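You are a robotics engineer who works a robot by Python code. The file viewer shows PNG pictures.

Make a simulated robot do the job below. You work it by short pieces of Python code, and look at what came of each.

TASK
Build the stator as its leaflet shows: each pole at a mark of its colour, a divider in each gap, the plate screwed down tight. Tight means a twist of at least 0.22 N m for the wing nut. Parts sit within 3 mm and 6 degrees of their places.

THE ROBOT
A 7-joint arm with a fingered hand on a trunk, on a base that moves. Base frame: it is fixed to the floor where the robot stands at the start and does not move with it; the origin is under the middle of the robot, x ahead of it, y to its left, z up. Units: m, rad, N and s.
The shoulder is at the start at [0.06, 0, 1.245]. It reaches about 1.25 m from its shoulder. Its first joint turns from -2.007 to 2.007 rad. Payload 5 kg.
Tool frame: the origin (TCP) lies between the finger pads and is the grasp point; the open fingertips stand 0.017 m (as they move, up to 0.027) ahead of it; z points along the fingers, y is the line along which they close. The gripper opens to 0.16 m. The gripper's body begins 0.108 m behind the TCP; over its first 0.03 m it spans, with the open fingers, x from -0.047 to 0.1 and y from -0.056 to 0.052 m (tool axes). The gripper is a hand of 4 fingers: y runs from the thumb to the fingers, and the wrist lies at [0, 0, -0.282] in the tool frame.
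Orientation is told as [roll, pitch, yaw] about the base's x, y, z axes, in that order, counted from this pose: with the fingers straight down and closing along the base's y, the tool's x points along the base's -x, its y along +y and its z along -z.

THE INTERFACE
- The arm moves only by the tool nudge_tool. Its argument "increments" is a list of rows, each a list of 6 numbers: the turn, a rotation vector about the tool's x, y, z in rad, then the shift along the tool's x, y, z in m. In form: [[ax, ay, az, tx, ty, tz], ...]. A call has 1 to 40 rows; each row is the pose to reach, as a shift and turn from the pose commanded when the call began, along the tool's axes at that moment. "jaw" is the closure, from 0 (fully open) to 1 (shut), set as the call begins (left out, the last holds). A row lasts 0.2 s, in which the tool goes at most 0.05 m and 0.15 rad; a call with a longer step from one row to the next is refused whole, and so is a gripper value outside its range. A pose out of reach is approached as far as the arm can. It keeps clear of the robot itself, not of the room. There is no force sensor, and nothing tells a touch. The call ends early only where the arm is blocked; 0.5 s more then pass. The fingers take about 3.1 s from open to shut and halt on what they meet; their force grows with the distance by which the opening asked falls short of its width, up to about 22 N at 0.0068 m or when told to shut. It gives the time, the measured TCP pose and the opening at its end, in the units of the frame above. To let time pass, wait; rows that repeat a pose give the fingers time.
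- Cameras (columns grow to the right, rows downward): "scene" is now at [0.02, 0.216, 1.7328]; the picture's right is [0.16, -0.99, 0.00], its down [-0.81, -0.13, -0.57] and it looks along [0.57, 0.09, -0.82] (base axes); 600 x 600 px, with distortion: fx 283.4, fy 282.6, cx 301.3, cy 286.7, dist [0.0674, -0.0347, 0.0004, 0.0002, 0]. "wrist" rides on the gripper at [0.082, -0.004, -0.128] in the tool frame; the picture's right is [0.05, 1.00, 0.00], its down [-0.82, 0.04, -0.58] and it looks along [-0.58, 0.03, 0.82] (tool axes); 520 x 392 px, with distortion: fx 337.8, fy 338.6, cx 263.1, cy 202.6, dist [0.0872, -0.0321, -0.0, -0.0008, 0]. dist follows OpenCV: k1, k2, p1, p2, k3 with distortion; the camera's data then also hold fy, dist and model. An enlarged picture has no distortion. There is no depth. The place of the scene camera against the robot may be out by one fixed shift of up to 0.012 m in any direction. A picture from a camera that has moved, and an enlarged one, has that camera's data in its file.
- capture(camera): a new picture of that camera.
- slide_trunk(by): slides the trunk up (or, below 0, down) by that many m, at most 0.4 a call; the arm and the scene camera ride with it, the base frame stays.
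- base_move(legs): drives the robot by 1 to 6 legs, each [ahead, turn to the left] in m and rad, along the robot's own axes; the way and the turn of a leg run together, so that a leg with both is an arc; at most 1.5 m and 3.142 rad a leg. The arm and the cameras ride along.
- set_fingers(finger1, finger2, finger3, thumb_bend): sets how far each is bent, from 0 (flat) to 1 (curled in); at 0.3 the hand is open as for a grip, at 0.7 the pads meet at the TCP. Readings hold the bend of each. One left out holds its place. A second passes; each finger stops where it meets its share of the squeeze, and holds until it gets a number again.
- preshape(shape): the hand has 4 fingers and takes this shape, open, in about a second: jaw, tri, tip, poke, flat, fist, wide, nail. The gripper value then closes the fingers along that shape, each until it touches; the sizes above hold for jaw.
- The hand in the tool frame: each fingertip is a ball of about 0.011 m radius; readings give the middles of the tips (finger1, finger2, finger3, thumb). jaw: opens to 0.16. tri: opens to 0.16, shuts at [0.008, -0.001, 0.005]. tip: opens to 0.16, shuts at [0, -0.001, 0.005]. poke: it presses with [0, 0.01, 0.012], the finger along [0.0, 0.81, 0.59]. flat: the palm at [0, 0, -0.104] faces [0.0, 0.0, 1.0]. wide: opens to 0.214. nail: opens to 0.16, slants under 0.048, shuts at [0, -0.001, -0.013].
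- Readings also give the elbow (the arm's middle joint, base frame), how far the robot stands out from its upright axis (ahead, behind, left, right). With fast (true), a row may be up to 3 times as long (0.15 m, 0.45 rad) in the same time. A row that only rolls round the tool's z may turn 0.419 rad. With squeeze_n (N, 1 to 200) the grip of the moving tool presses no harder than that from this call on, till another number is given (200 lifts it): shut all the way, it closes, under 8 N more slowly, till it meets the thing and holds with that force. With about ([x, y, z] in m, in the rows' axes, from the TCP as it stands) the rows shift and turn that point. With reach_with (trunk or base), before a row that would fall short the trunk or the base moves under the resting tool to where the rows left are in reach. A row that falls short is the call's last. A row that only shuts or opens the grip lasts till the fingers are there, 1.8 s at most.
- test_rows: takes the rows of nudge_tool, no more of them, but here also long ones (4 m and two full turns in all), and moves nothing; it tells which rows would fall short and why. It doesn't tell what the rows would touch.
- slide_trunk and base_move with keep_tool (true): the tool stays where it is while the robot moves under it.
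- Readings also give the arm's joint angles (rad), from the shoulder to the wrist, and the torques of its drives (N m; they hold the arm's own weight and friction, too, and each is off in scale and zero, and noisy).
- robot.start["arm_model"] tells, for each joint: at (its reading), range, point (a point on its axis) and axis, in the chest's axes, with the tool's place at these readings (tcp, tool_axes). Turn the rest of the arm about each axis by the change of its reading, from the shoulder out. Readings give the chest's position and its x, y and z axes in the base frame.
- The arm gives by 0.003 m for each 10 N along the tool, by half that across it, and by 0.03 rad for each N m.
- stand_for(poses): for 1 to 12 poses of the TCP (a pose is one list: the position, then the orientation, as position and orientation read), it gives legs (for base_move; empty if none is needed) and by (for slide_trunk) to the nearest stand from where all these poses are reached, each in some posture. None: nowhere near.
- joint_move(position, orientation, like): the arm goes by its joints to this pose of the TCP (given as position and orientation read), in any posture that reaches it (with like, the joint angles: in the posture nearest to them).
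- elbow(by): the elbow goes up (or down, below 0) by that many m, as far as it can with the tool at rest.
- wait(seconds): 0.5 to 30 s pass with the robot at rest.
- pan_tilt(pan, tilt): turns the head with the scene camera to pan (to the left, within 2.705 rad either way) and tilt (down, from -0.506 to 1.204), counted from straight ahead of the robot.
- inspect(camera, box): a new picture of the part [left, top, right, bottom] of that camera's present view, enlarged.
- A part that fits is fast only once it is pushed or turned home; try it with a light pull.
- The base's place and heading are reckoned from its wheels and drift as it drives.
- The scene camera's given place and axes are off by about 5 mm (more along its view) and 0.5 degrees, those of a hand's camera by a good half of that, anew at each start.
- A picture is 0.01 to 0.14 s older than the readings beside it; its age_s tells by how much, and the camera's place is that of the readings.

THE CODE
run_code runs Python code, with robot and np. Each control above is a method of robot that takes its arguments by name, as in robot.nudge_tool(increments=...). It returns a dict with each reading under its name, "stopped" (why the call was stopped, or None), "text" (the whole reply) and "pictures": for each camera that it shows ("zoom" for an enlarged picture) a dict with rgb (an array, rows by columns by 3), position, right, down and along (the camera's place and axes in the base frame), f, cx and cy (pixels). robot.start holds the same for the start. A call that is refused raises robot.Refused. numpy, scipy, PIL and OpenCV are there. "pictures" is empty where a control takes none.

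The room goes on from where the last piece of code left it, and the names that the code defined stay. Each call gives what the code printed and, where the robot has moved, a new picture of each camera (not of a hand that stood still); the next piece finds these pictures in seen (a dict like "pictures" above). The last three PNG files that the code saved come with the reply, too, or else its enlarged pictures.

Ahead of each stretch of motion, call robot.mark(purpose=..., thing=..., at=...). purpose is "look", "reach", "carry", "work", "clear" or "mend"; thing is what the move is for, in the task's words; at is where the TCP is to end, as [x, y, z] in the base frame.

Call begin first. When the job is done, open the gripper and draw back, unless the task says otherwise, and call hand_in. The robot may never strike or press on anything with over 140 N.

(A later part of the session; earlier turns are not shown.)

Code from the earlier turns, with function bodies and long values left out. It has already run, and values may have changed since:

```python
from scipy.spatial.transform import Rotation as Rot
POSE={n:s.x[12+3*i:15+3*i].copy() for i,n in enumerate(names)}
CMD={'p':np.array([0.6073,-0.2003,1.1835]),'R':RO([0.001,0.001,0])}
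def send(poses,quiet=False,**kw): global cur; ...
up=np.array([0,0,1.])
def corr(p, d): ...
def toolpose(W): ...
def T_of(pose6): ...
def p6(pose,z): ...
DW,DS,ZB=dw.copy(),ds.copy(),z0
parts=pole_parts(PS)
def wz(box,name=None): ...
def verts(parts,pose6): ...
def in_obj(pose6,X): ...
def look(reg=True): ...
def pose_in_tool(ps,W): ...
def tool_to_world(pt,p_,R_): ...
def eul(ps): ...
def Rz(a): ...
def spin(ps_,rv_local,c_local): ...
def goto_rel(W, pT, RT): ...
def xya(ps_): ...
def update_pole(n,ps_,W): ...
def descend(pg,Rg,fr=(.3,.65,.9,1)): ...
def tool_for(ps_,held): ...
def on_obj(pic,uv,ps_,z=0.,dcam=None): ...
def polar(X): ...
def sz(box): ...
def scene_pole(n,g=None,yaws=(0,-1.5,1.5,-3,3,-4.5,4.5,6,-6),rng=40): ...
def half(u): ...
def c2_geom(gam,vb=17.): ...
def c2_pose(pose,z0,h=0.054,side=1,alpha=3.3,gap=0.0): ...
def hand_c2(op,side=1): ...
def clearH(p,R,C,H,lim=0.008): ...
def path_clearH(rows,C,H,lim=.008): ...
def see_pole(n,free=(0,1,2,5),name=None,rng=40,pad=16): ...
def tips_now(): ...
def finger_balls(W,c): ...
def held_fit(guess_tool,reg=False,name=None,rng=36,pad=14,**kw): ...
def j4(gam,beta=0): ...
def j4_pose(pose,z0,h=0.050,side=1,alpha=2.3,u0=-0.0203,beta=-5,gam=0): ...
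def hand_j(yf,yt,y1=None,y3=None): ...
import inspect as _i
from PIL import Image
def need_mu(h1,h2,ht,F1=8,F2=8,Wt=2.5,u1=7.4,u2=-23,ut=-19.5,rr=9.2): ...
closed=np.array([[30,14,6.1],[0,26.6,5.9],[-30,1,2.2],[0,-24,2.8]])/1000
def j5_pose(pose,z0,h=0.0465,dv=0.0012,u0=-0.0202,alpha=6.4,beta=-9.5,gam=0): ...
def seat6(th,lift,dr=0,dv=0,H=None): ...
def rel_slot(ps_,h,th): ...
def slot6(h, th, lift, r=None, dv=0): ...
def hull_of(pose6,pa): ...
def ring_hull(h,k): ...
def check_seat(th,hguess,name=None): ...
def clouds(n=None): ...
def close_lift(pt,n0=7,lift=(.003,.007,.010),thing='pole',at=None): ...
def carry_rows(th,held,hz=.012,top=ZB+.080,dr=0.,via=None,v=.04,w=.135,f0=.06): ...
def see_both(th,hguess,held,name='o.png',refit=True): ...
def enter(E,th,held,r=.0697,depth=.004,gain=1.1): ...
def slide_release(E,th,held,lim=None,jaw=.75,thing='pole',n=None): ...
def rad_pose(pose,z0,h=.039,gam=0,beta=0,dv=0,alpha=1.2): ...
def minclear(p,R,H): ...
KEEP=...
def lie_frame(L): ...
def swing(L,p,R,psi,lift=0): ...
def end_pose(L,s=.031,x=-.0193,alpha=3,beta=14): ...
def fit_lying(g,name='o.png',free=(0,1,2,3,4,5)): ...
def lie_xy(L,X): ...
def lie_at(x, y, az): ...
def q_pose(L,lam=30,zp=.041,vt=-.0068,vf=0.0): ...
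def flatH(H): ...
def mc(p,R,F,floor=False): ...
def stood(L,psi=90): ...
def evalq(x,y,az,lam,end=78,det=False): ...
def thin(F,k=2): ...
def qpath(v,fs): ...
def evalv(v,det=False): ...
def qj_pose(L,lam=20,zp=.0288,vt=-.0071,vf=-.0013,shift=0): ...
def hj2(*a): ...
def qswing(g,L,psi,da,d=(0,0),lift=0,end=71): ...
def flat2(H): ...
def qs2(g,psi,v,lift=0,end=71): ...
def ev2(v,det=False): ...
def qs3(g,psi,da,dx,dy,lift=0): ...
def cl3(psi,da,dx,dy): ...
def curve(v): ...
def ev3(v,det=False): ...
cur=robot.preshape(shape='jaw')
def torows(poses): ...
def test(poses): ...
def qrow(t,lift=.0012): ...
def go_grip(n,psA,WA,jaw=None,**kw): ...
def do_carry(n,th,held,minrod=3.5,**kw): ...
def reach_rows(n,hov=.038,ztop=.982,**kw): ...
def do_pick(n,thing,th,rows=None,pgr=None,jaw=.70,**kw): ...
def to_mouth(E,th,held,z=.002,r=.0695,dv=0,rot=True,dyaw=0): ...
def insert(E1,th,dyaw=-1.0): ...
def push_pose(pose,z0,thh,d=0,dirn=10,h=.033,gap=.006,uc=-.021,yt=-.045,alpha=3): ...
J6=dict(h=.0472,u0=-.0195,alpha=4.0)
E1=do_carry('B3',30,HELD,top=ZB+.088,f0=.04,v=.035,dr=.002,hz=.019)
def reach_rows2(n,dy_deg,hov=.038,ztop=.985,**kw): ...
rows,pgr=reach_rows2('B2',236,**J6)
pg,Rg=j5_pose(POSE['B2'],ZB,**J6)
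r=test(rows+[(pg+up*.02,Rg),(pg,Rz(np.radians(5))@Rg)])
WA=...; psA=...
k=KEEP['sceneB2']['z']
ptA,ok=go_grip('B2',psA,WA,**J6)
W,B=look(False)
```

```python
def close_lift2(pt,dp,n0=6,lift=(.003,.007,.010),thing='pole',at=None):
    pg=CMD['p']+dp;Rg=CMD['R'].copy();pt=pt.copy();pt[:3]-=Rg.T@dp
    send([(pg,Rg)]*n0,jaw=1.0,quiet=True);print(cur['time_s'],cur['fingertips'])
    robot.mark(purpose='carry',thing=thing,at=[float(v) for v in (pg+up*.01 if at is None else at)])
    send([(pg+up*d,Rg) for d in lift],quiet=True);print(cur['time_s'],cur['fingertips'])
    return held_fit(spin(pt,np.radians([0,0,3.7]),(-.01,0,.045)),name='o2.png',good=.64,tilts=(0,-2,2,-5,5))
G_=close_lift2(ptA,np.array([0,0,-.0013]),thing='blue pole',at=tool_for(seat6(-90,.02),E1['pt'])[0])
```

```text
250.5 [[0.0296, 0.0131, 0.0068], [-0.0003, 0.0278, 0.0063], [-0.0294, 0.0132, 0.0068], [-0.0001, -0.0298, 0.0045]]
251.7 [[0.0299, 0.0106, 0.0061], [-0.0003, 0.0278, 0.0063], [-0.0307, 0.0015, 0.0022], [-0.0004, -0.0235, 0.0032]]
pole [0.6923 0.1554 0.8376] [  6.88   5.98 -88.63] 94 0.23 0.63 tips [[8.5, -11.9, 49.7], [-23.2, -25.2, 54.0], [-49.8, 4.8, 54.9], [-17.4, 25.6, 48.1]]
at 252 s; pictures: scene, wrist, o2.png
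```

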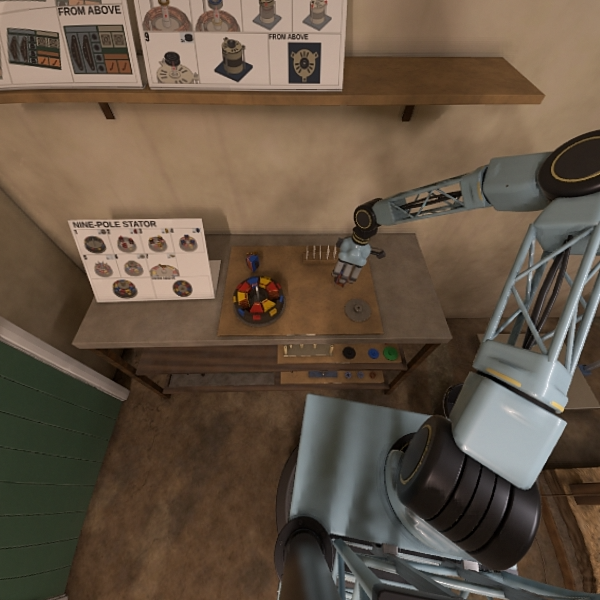

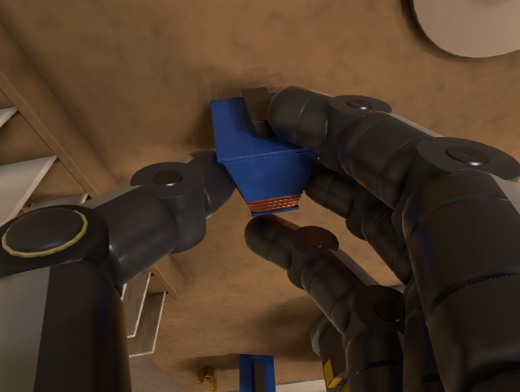

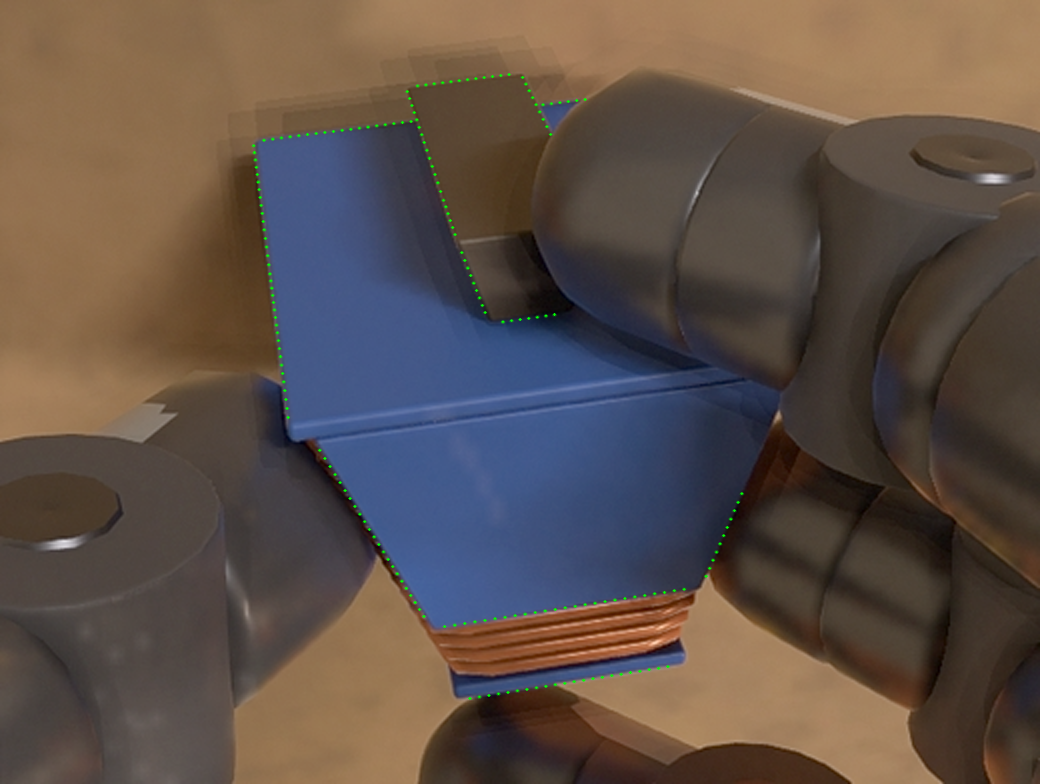

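```python
held=G_[0];W,B=look(False);ps_=tool_to_world(held,*toolpose(W));print(ps_,'lowest',verts(parts,ps_)[:,2].min()-ZB)
c=T_of(ps_)[0]@np.array([-.018,0,.047])+ps_[:3];yw=np.radians(eul(ps_)[2])
flat=np.array([c[0]+.018*np.cos(yw),c[1]+.018*np.sin(yw),yw]);print(flat)
pT,RT=tool_for(p6(flat,ZB) if True else None,held);pg,Rg=goto_rel(W,pT,RT);print(np.round((pg-CMD['p'])*1000,1),np.degrees(Rot.from_matrix(Rg@CMD['R'].T).as_rotvec()))
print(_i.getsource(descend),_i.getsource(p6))
```

```text
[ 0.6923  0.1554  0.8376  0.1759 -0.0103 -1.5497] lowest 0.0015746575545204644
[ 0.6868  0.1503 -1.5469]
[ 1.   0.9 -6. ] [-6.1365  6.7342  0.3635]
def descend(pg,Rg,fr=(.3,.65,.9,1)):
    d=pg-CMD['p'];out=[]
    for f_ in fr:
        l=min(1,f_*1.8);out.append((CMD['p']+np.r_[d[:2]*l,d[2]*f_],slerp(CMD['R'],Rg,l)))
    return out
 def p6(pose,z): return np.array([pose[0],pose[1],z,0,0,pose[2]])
at 252 s; pictures: none, as the robot has not moved
```

```python
robot.mark(purpose='mend',thing='blue pole',at=[float(v) for v in CMD['p']-up*.009])
p0_=CMD['p'].copy();Rg=CMD['R'].copy()
send([(p0_-up*.003,Rg),(p0_-up*.0045,Rg),(p0_-up*.0055,Rg),(p0_-up*.0065,Rg)],jaw=.73)
POSE['B2']=np.array([.6862,.1500,-1.60]);psA,WA,BA,picA=see_pole('B2',name='o.png')
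```

```text
t 253.0 stop None pos [0.6867, 0.1672, 0.8883] ori [ 3.72 -9.63 84.8 ] open 0.0504 
 meas-cmd mm [-0.1 -1.1 -0.4] rot deg [ 0.17 -0.1  -0.27] 
 tips [0.0007, 0.0384, 0.007] [-0.0001, -0.0381, 0.0037] q [0.436, 1.063, 0.859, 1.827, -0.908, 0.717, -2.187] tau [0.23, -38.71, 12.85, -6.41, 0.14, 0.09, 0.07] elbow [0.4789, -0.1625, 1.4632] chest z 1.2454
B2 [0.6845 0.1534 0.8344] [   0.      0.   -100.52] 167 0.15 0.66 
 tips [[16.9, -30.9, 45.7], [-12.1, -40.1, 49.7], [-42.0, -37.6, 54.8], [-19.6, 36.1, 47.8]]
at 253 s; pictures: scene, wrist, o.png
```

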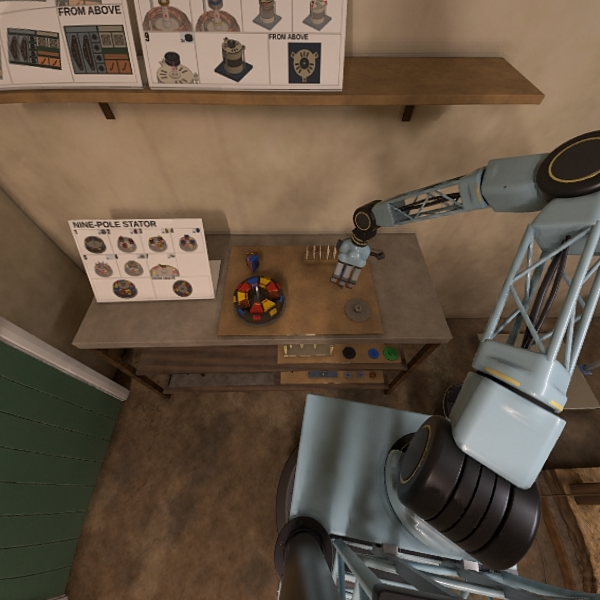

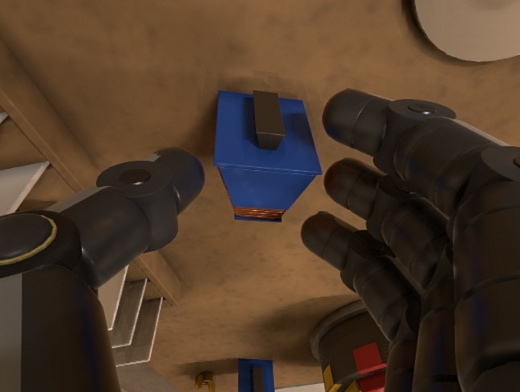

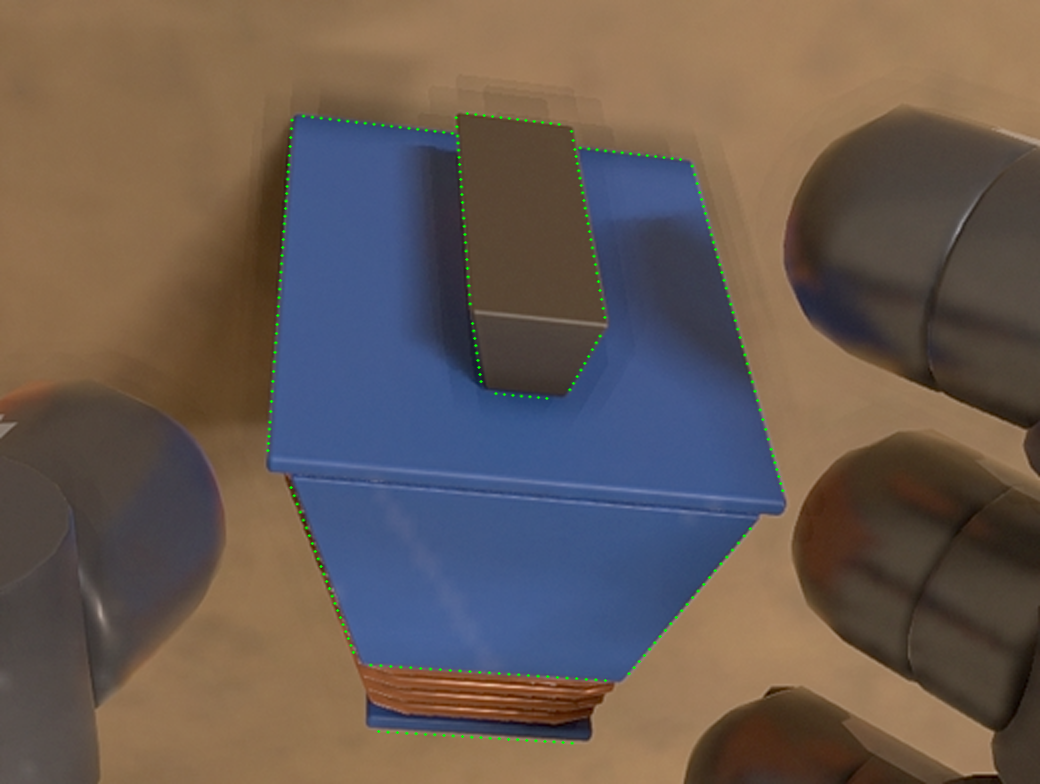

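```python
POSE['B2']=xya(psA);psA,WA,BA,picA=see_pole('B2',name='o.png')
update_pole('B2',psA,WA);pT,RT=j5_pose(xya(psA),psA[2],**dict(J6,h=.0468));pg,Rg=goto_rel(WA,pT,RT);print(np.round((pg-CMD['p'])*1000,1))
send(descend(pg,Rg,fr=(.55,1)));ps_,W,B,pic=see_pole('B2',name='o.png');ptA=pose_in_tool(ps_,W);c=in_obj(ptA,closed)*1000;print(np.round(c,1).tolist())
ok=7.3<c[0,0]<11.5 and 39.5<c[0,2]<43.8 and abs(c[1,1]+c[3,1]+3)<5
if ok: G_=close_lift(ptA,n0=6,thing='blue pole',at=tool_for(seat6(-90,.02),E1['pt'])[0])
```

```text
B2 [0.6845 0.1532 0.8344] [   0.      0.   -100.56] 182 0.12 0.68 
 tips [[16.8, -30.9, 45.8], [-12.2, -40.1, 49.8], [-42.1, -37.6, 54.9], [-19.8, 36.1, 47.8]]
[ 2.6  3.1 -2.2]
t 253.9 stop None pos [0.6877, 0.1708, 0.8871] ori [ 3.9  -9.45 78.9 ] open 0.0438 
 meas-cmd mm [-1.7 -0.6  0.5] rot deg [ 0.19 -0.08 -0.06] 
 tips [-0.0002, 0.0327, 0.0057] [-0.0002, -0.035, 0.0039] q [0.415, 1.047, 0.831, 1.831, -0.897, 0.684, -2.086] tau [-0.67, -37.97, 13.36, -6.67, 0.1, -0.08, 0.17] elbow [0.4822, -0.1509, 1.4709] chest z 1.246
B2 [0.6849 0.1531 0.8345] [   0.      0.   -100.85] 188 0.18 0.67 
 tips [[10.0, -31.9, 44.2], [-19.6, -32.4, 49.0], [-49.3, -32.1, 53.7], [-19.9, 35.3, 46.2]]
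[[9.7, -13.9, 42.4], [-19.7, -26.3, 48.4], [-48.9, -0.5, 55.2], [-19.6, 24.4, 48.0]]
256.2 [[0.03, 0.0143, 0.0068], [0.0002, 0.027, 0.0066], [-0.0294, 0.0043, 0.0029], [0.0008, -0.0253, 0.0031]]
257.4 [[0.0299, 0.0127, 0.006], [0.0002, 0.027, 0.0066], [-0.0303, 0.0014, 0.0022], [-0.0001, -0.0241, 0.0029]]
pole [0.6868 0.1538 0.8433] [  2.99   2.8  -93.43] 114 0.14 0.76 tips [[6.9, -14.2, 44.3], [-24.5, -24.3, 48.5], [-50.4, 5.3, 53.3], [-17.9, 26.4, 46.5]]
at 257 s; pictures: scene, wrist, o.png, o2.png
```

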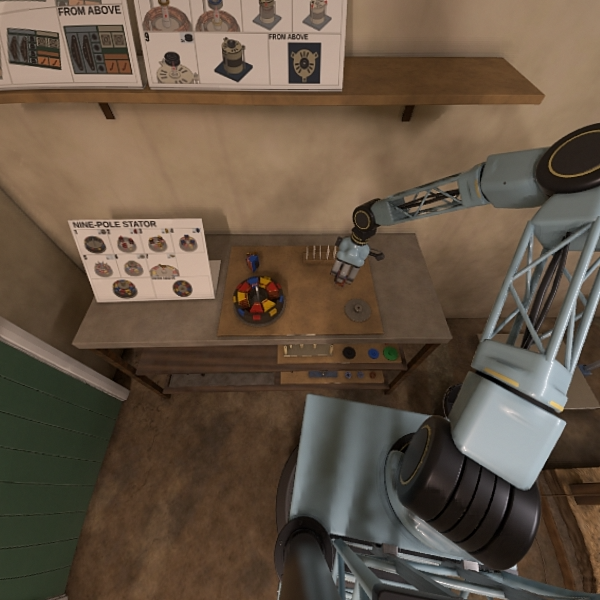

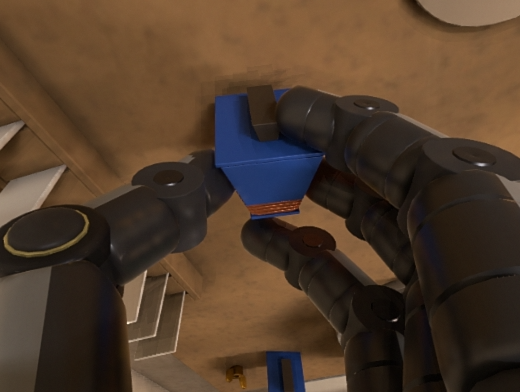

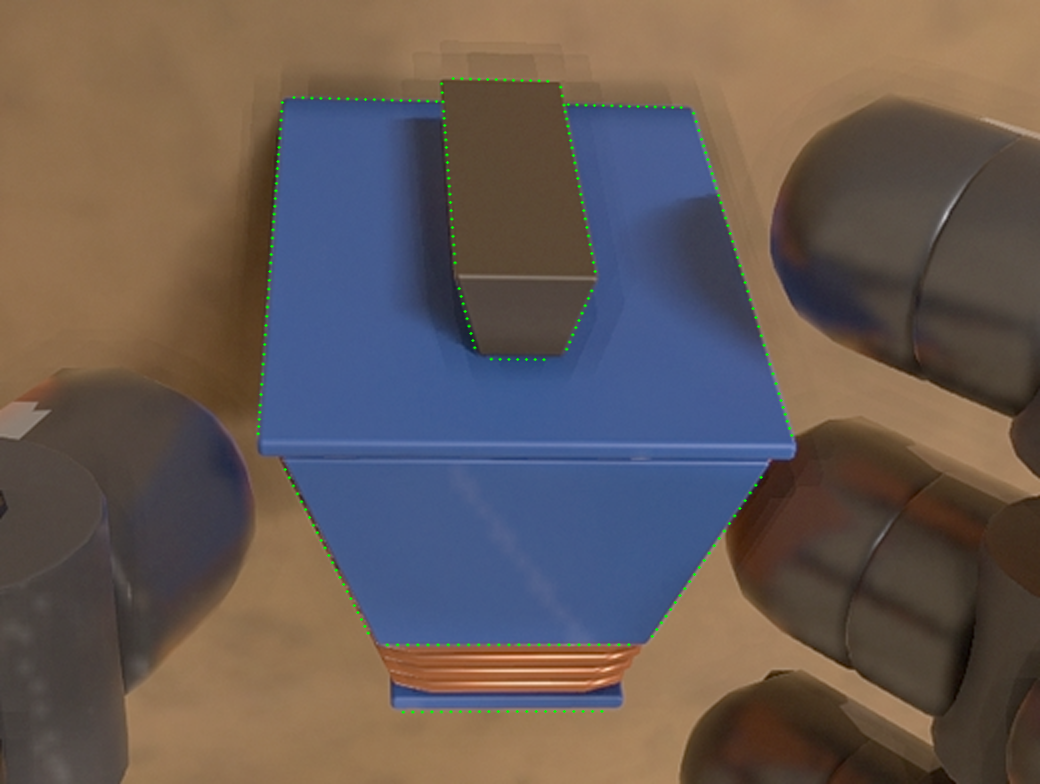

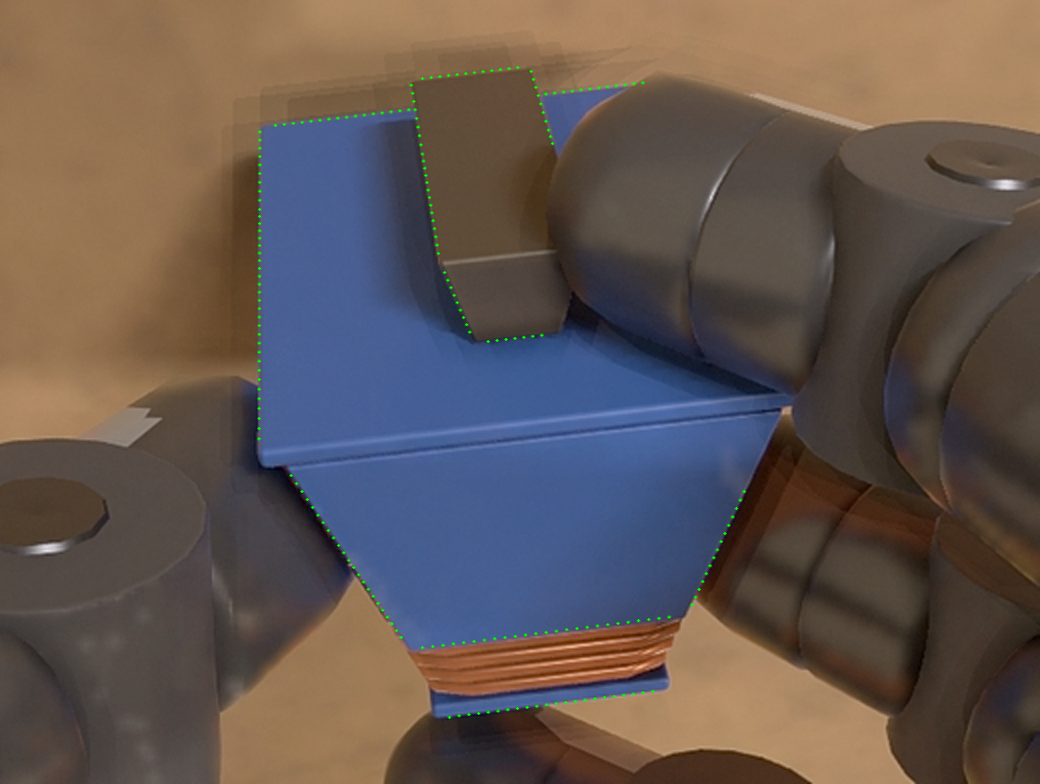

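```python
HELD=G_[0]
E1=do_carry('B2',-90,HELD,top=ZB+.086,f0=.6,v=.03,dr=.002,hz=.019)
```

```text
14 {'R1': (8.8, 13), 'Y3': (8.8, 13)} {'f3/rod': (8.5, 13)} every row is in reach
t 260.5 stop None pos [0.5428, 0.406, 0.9632] ori [ 6.42 -6.13 82.22] open 0.0194 
 meas-cmd mm [-1.5  0.5  0.7] rot deg [-0.15  0.02 -0.3 ] 
 tips [0.0002, 0.027, 0.0066] [-0.0001, -0.0241, 0.0029] q [0.033, 0.92, 0.908, 1.897, -0.813, 0.754, -1.724] tau [0.87, -37.61, 12.55, -7.82, 0.11, -0.23, 0.14] elbow [0.4724, 0.0222, 1.5256] chest z 1.2452
[[0.0299, 0.0127, 0.006], [0.0002, 0.027, 0.0066], [-0.0304, 0.0003, 0.0025], [-0.0001, -0.0241, 0.0029]]
pole n/med/inl 136 0.22 0.99 tips [[6.5, -14.4, 44.2], [-25.0, -24.3, 48.5], [-50.5, 6.7, 52.9], [-17.9, 26.4, 46.5]]
housing [0.5425 0.4549 0.8903] 30.05 273 0.17 
 fit : tongue tip (r,v,z) [77.35 -2.06 30.38] face bottom [69.08 -2.15 18.76] rot [-0.12 -0.13  0.48] 
 held: tongue tip (r,v,z) [77.08 -2.32 30.32] face bottom [68.8  -2.32 18.71] rot [-0.11 -0.12 -0.12]
at 261 s; pictures: scene, wrist, o.png
```

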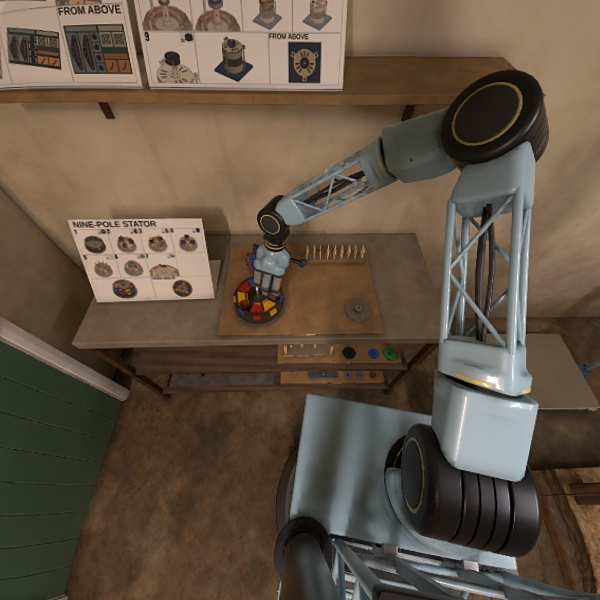

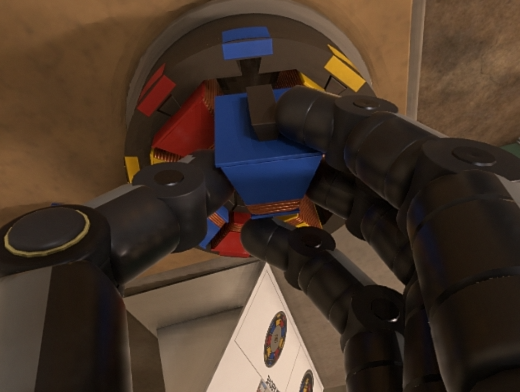

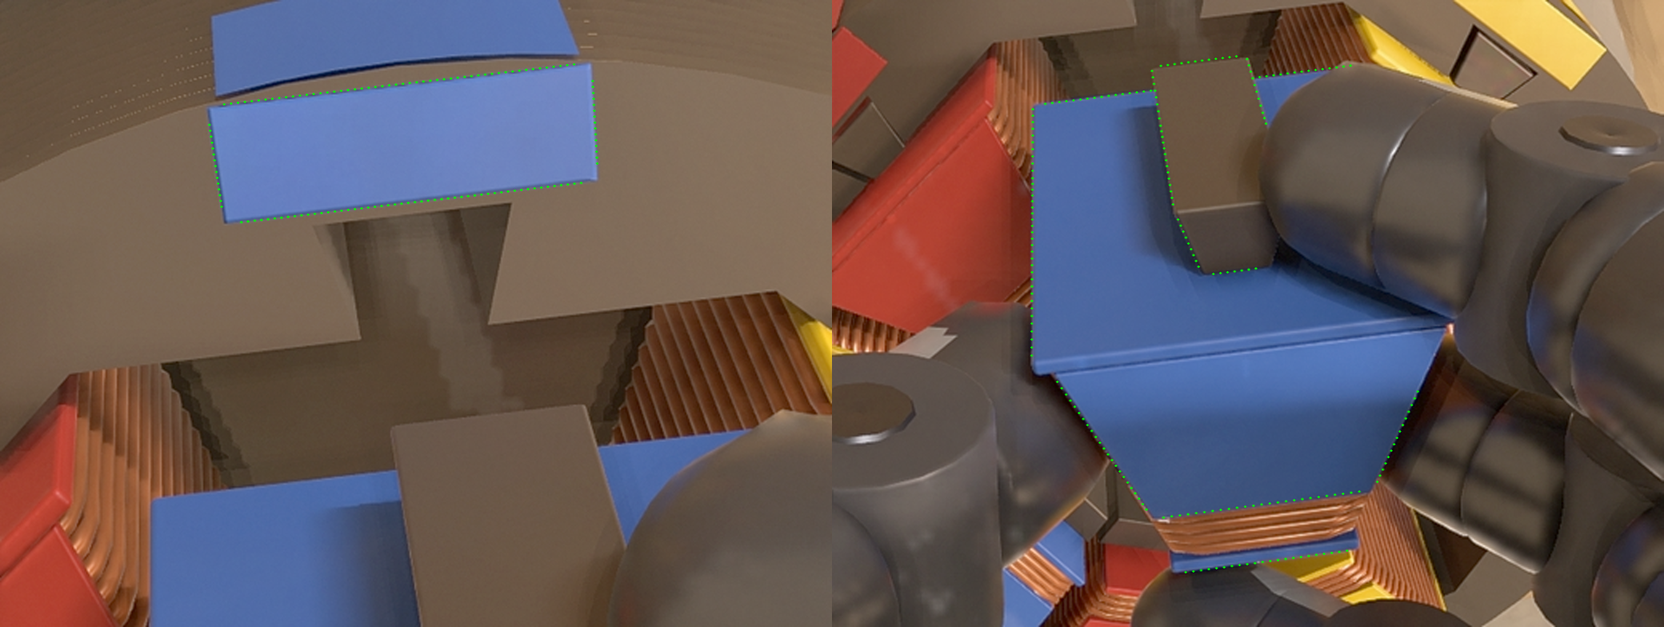

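```python
KEEP['sceneRack']=dict(z=[sz([300,225,372,280]),sz([300,235,340,275]),sz([332,235,372,275]),sz([338,292,376,330])])
HELD,E3=insert(E1,-90,dyaw=-1.6)
```

```text
move mm [  2.9  -0.5 -27.8] [ 0.1 -0.1 -2.1]
pole n/med/inl 95 0.11 0.99 tips [[6.5, -14.3, 44.6], [-25.0, -24.2, 48.6], [-50.5, 6.8, 52.6], [-17.8, 26.4, 46.4]]
housing [0.5425 0.4548 0.8902] 29.97 223 0.19 
 fit : tongue tip (r,v,z) [77.92  0.87  1.95] face bottom [69.53  1.05 -9.59] rot [ 0.3   0.43 -0.86] 
 held: tongue tip (r,v,z) [78.28  0.61  2.25] face bottom [70.    0.74 -9.36] rot [-0.06 -0.09 -0.96]
move mm [-0.7  0.4 -5.2] [0. 0. 0.]
t 262.7 stop None pos [0.5457, 0.4052, 0.9291] ori [ 6.47 -6.19 80.21] open 0.0182 
 meas-cmd mm [-0.8 -0.3 -0.4] rot deg [-0.22  0.2  -0.23] 
 tips [0.0002, 0.027, 0.0066] [-0.0004, -0.0254, 0.0047] q [0.003, 0.953, 0.852, 1.892, -0.845, 0.702, -1.681] tau [-0.21, -37.63, 12.37, -8.01, 0.01, -0.38, 0.16] elbow [0.4843, 0.031, 1.5127] chest z 1.2452
[[0.0302, 0.0127, 0.0063], [0.0002, 0.027, 0.0066], [-0.0304, 0.0003, 0.0025], [-0.0004, -0.0254, 0.0047]]
pole n/med/inl 101 0.13 0.99 tips [[5.9, -15.1, 44.5], [-25.6, -24.5, 49.3], [-50.6, 6.8, 54.0], [-17.8, 27.2, 45.5]]
housing [0.5423 0.4556 0.89  ] 29.79 232 0.15 
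 fit : tongue tip (r,v,z) [78.77  1.03 -2.72] face bottom [ 70.58   1.05 -14.4 ] rot [-0.24 -0.55 -0.49] 
 held: tongue tip (r,v,z) [78.18  0.45 -2.1 ] face bottom [ 69.9    0.63 -13.71] rot [-0.06 -0.08 -1.31]
at 263 s; pictures: scene, wrist, o1.png, o2.png
```

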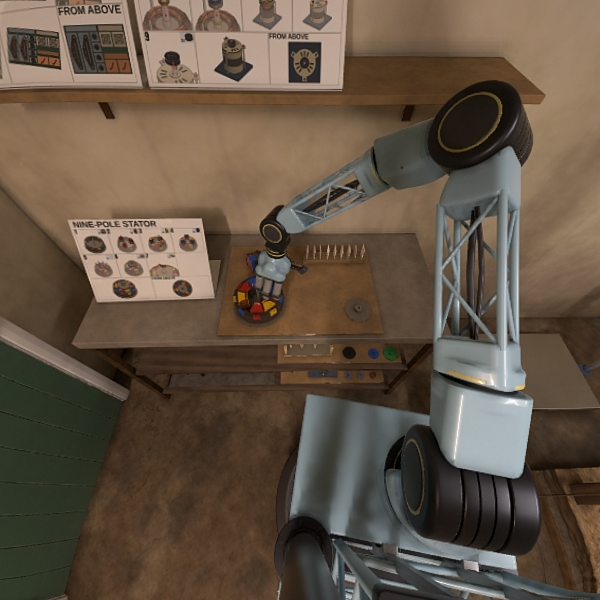

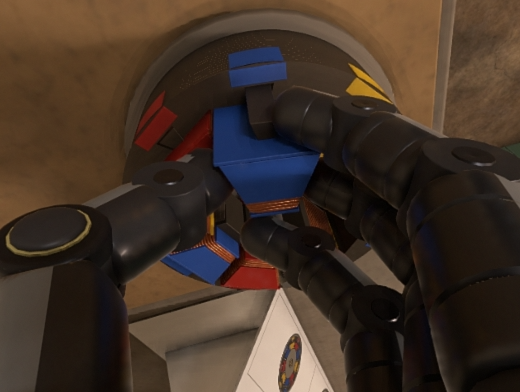

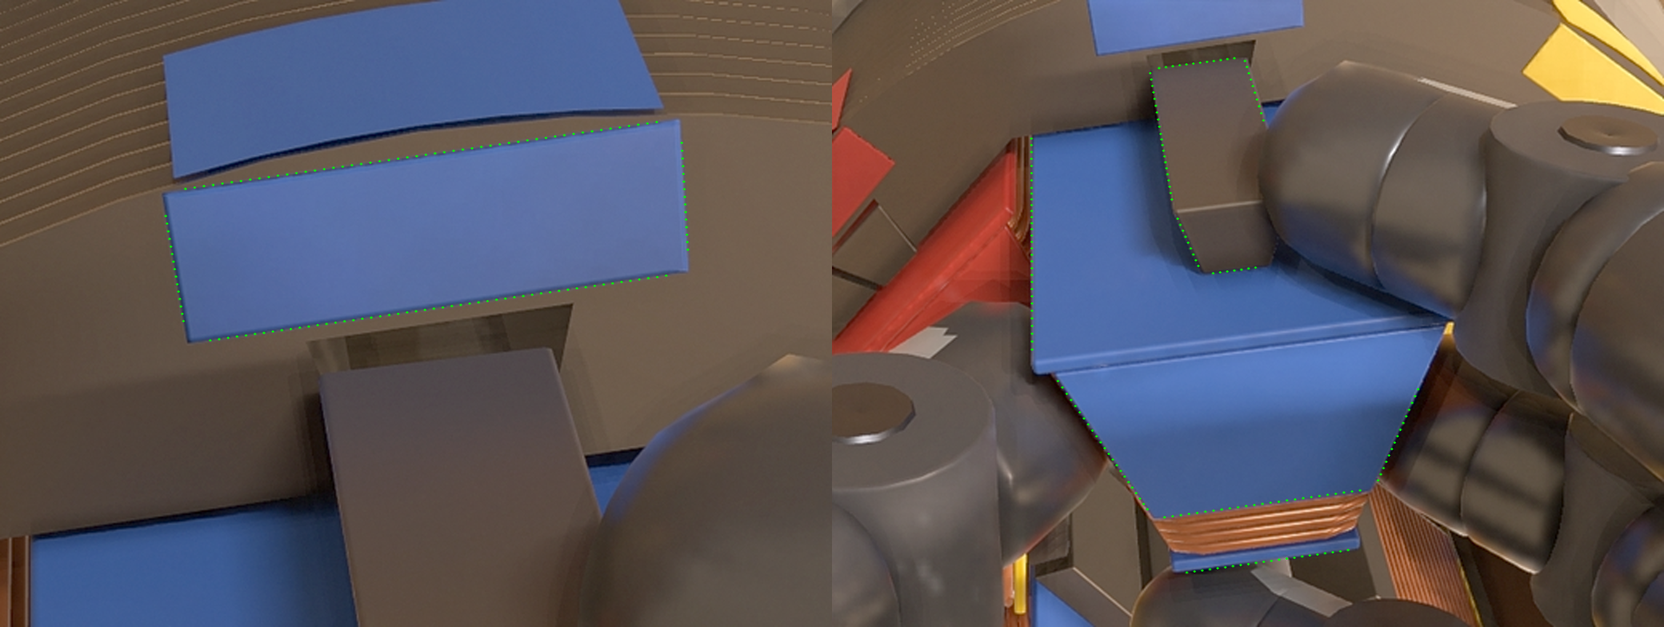

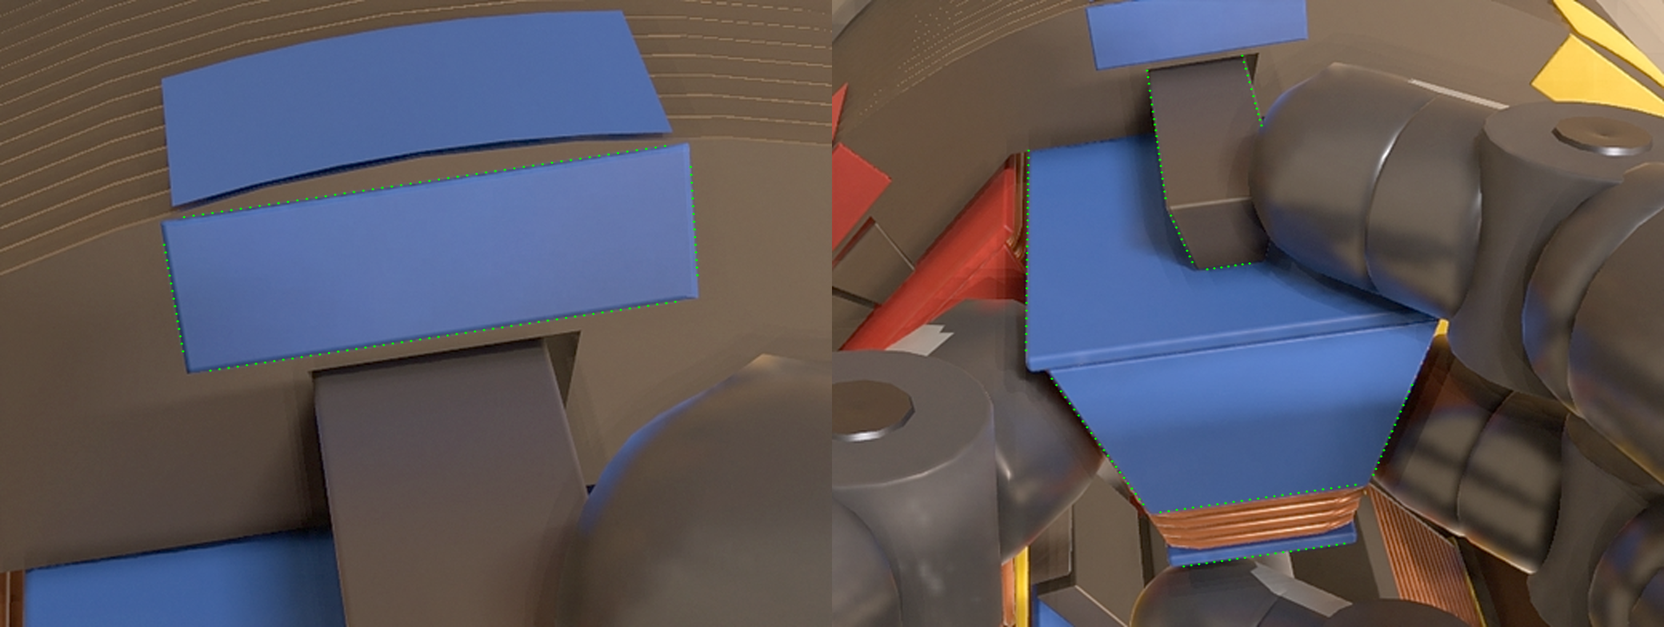

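```python
h_,ps_,W=slide_release(E3,-90,HELD,thing='blue pole',n='B2',lim=-18.7,jaw=.76);print(cur['fingertips'],cur['position'],cur['joint torques'])
rows,pgr=reach_rows2('B1',-12,**J6);print(len(rows),path_clearH(rows,clouds(),hj2(35,-40),.010),test(rows))
pg,Rg=j5_pose(POSE['B1'],ZB,**J6);print('  at grip',clearH(pg,Rg,clouds('B1'),hj2(35,-37)));print(clouds().keys())
```

```text
down 5.0 to -18.7
[0.5465, 0.4053, 0.9252] [[0.0302, 0.0127, 0.0063], [0.0002, 0.027, 0.0066], [-0.0304, 0.0003, 0.0025], [-0.0004, -0.0254, 0.0047]] None
seat: face bottom (r,v,z) [ 70.16  -0.75 -48.76] tongue top [78.46 -0.76 -1.06] rot [ 0.    0.   -0.03] 68 0.22 | housing [0.5427 0.4553 0.8923] 30.1
[[0.0303, 0.0303, 0.0069], [0.0001, 0.0321, 0.006], [-0.0301, 0.029, 0.0059], [0.0, -0.0322, 0.0042]] [0.5467, 0.4051, 0.9257] [-0.22, -36.48, 12.32, -6.99, 0.08, -0.18, 0.11]
roll -9.705229104381917
11 {'thumb/R1': (7.7, 0)} every row is in reach
  at grip {}
dict_keys(['rod', 'div', 'leaf', 'hous', 'Y1', 'R1', 'B1', 'R2', 'B2', 'R3', 'Y2', 'B3', 'Y3'])
at 265 s; pictures: scene, wrist, w.png, o.png
```

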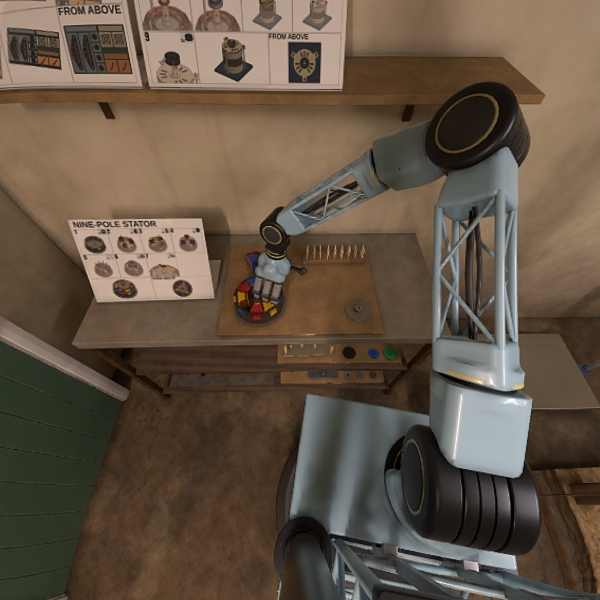

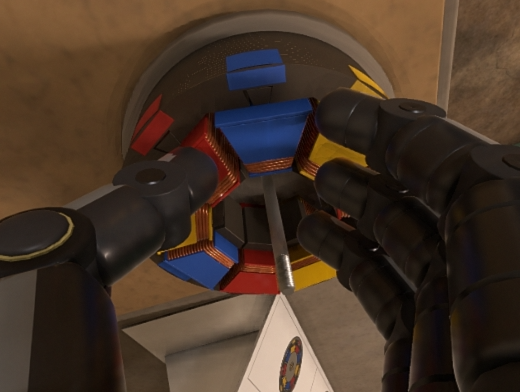

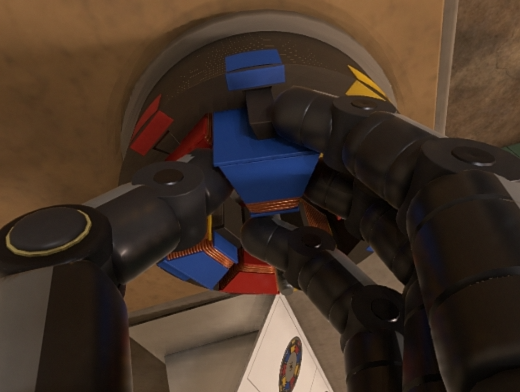

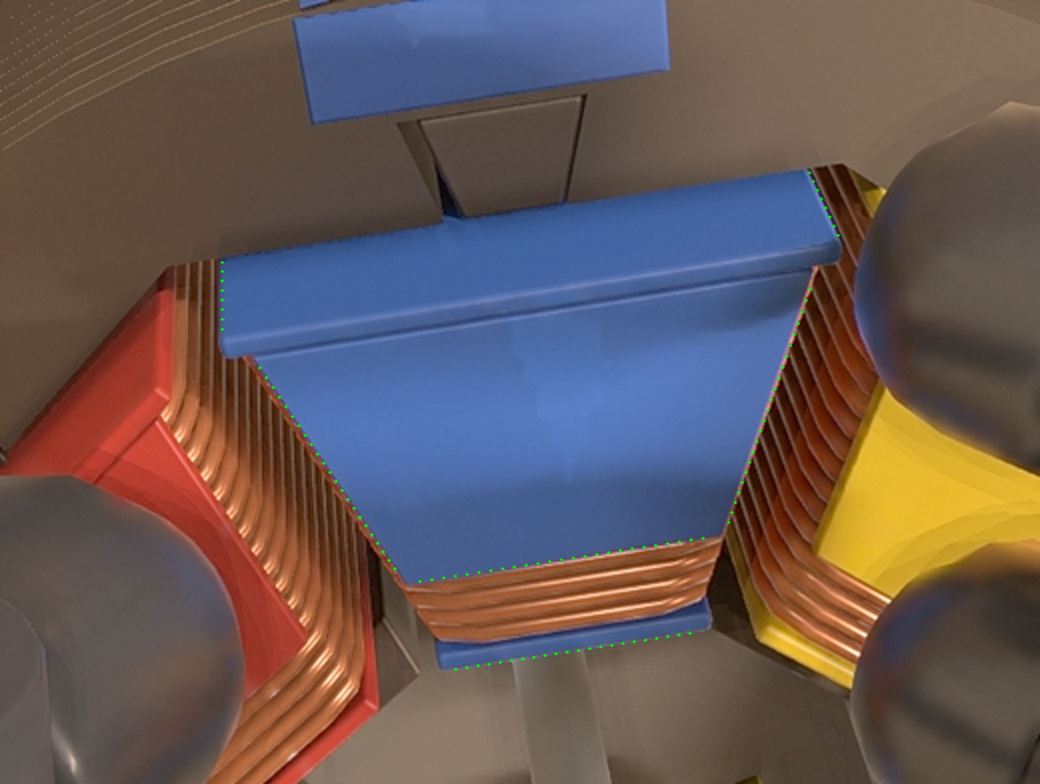

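```python
rows,pgr=reach_rows('B1',**J6);print(len(rows),path_clearH(rows,clouds(),hj2(35,-40),.010),test(rows))
robot.mark(purpose='reach',thing='blue pole',at=[float(v) for v in pgr]);send(rows,jaw=.70)
psA,WA,BA,picA=see_pole('B1',name='o.png')
```

```text
10 {'thumb/R1': (8.0, 0)} every row is in reach
t 267.8 stop None pos [0.7085, 0.5298, 0.9249] ori [ 3.95 -9.4  70.65] open 0.0466 
 meas-cmd mm [-0.3  0.1  1.3] rot deg [-0.11 -0.07 -0.17] 
 tips [0.0002, 0.0341, 0.0064] [-0.0001, -0.0358, 0.0035] q [-0.188, 1.166, 0.819, 1.323, -0.789, 0.88, -1.714] tau [-0.09, -45.75, 12.35, -8.87, 0.01, -0.38, 0.0] elbow [0.5151, 0.1198, 1.4147] chest z 1.245
B1 [0.7022 0.5098 0.8324] [   0.      0.   -109.07] 148 0.45 0.76 
 tips [[5.6, -35.4, 82.1], [-24.0, -34.4, 87.1], [-53.6, -34.0, 91.9], [-24.0, 35.5, 85.1]]
at 268 s; pictures: scene, wrist, o.png
```

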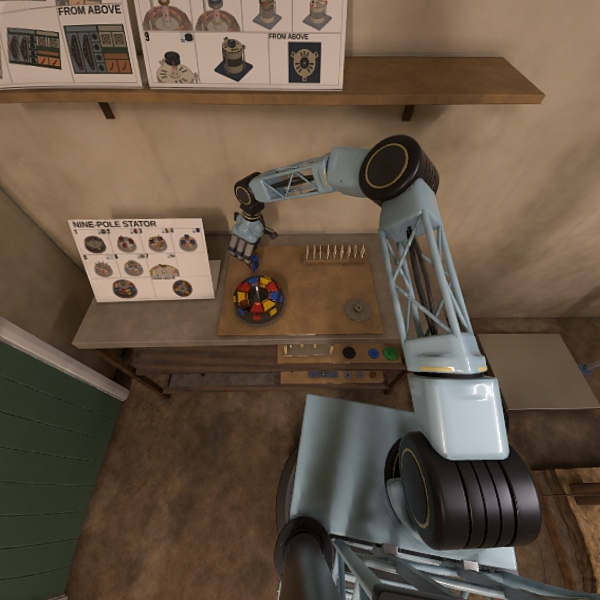

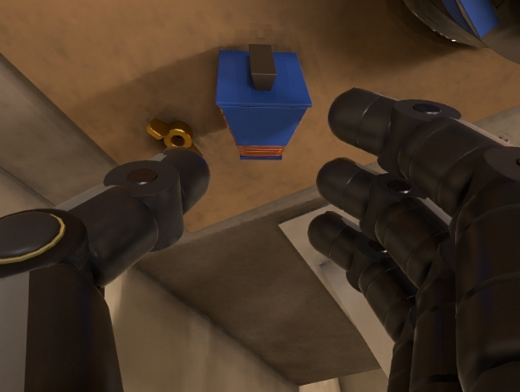

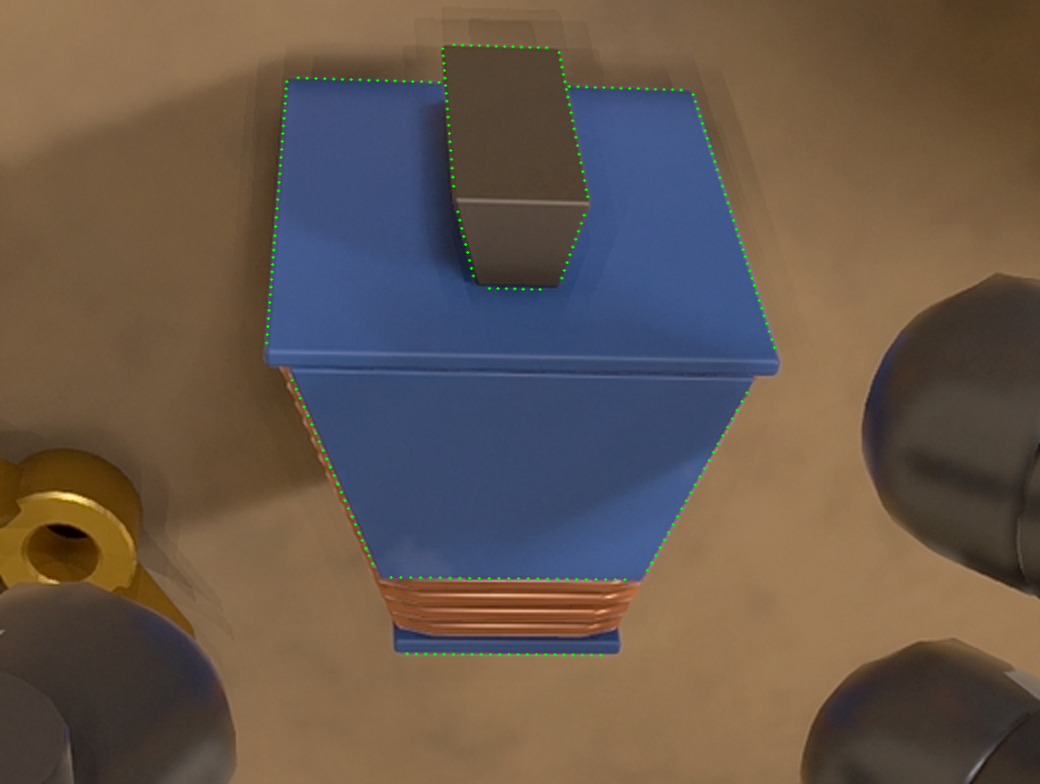

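```python
W,B=look(False);KEEP['B1hover']=dict(W=W,cmd=dict(p=CMD['p'].copy(),R=CMD['R'].copy()),z=[wz([135,100,222,166])])
KEEP['sceneH8']=dict(z=[sz([225,265,295,335])])
Image.fromarray(KEEP['B1hover']['z'][0]['rgb']).resize((1040,784)).save('a.png')
ptA,ok=go_grip('B1',psA,WA,**dict(J6,h=.0466))
if ok: G_=close_lift(ptA,n0=6,thing='blue pole',at=tool_for(seat6(150,.02),E1['pt'])[0])
```

```text
t 269.1 stop None pos [0.7069, 0.5249, 0.8857] ori [ 3.95 -9.28 70.65] open 0.0466 
 meas-cmd mm [-1.  -0.4  1.4] rot deg [-0.3  -0.01  0.23] 
 tips [0.0002, 0.0341, 0.0064] [-0.0001, -0.0358, 0.0035] q [-0.185, 1.215, 0.808, 1.326, -0.833, 0.84, -1.698] tau [-0.01, -46.4, 12.06, -9.51, 0.02, -0.15, 0.1] elbow [0.5225, 0.1159, 1.3917] chest z 1.245
B1 [0.7035 0.5092 0.8346] [   0.      0.   -109.16] 169 0.22 0.54 
 tips [[11.4, -35.0, 42.8], [-18.2, -34.0, 47.8], [-47.8, -33.6, 52.5], [-18.2, 35.9, 45.7]]
closed [[11.3, -14.1, 41.8], [-18.1, -26.5, 47.7], [-47.3, -0.6, 54.4], [-18.0, 24.2, 47.2]]
271.5 [[0.0301, 0.0145, 0.0054], [0.0002, 0.028, 0.0048], [-0.0298, 0.006, 0.0054], [-0.0004, -0.025, 0.0021]]
272.6 [[0.0302, 0.0137, 0.0072], [-0.0003, 0.0297, 0.0056], [-0.0302, -0.0016, 0.0023], [-0.0001, -0.023, 0.003]]
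pole [0.7054 0.5053 0.8394] [   5.75    1.13 -101.55] 113 0.16 0.67 tips [[6.3, -14.6, 43.8], [-24.9, -25.6, 51.9], [-49.9, 9.9, 53.7], [-18.0, 26.3, 45.6]]
at 273 s; pictures: scene, wrist, a.png, o.png, o2.png
```

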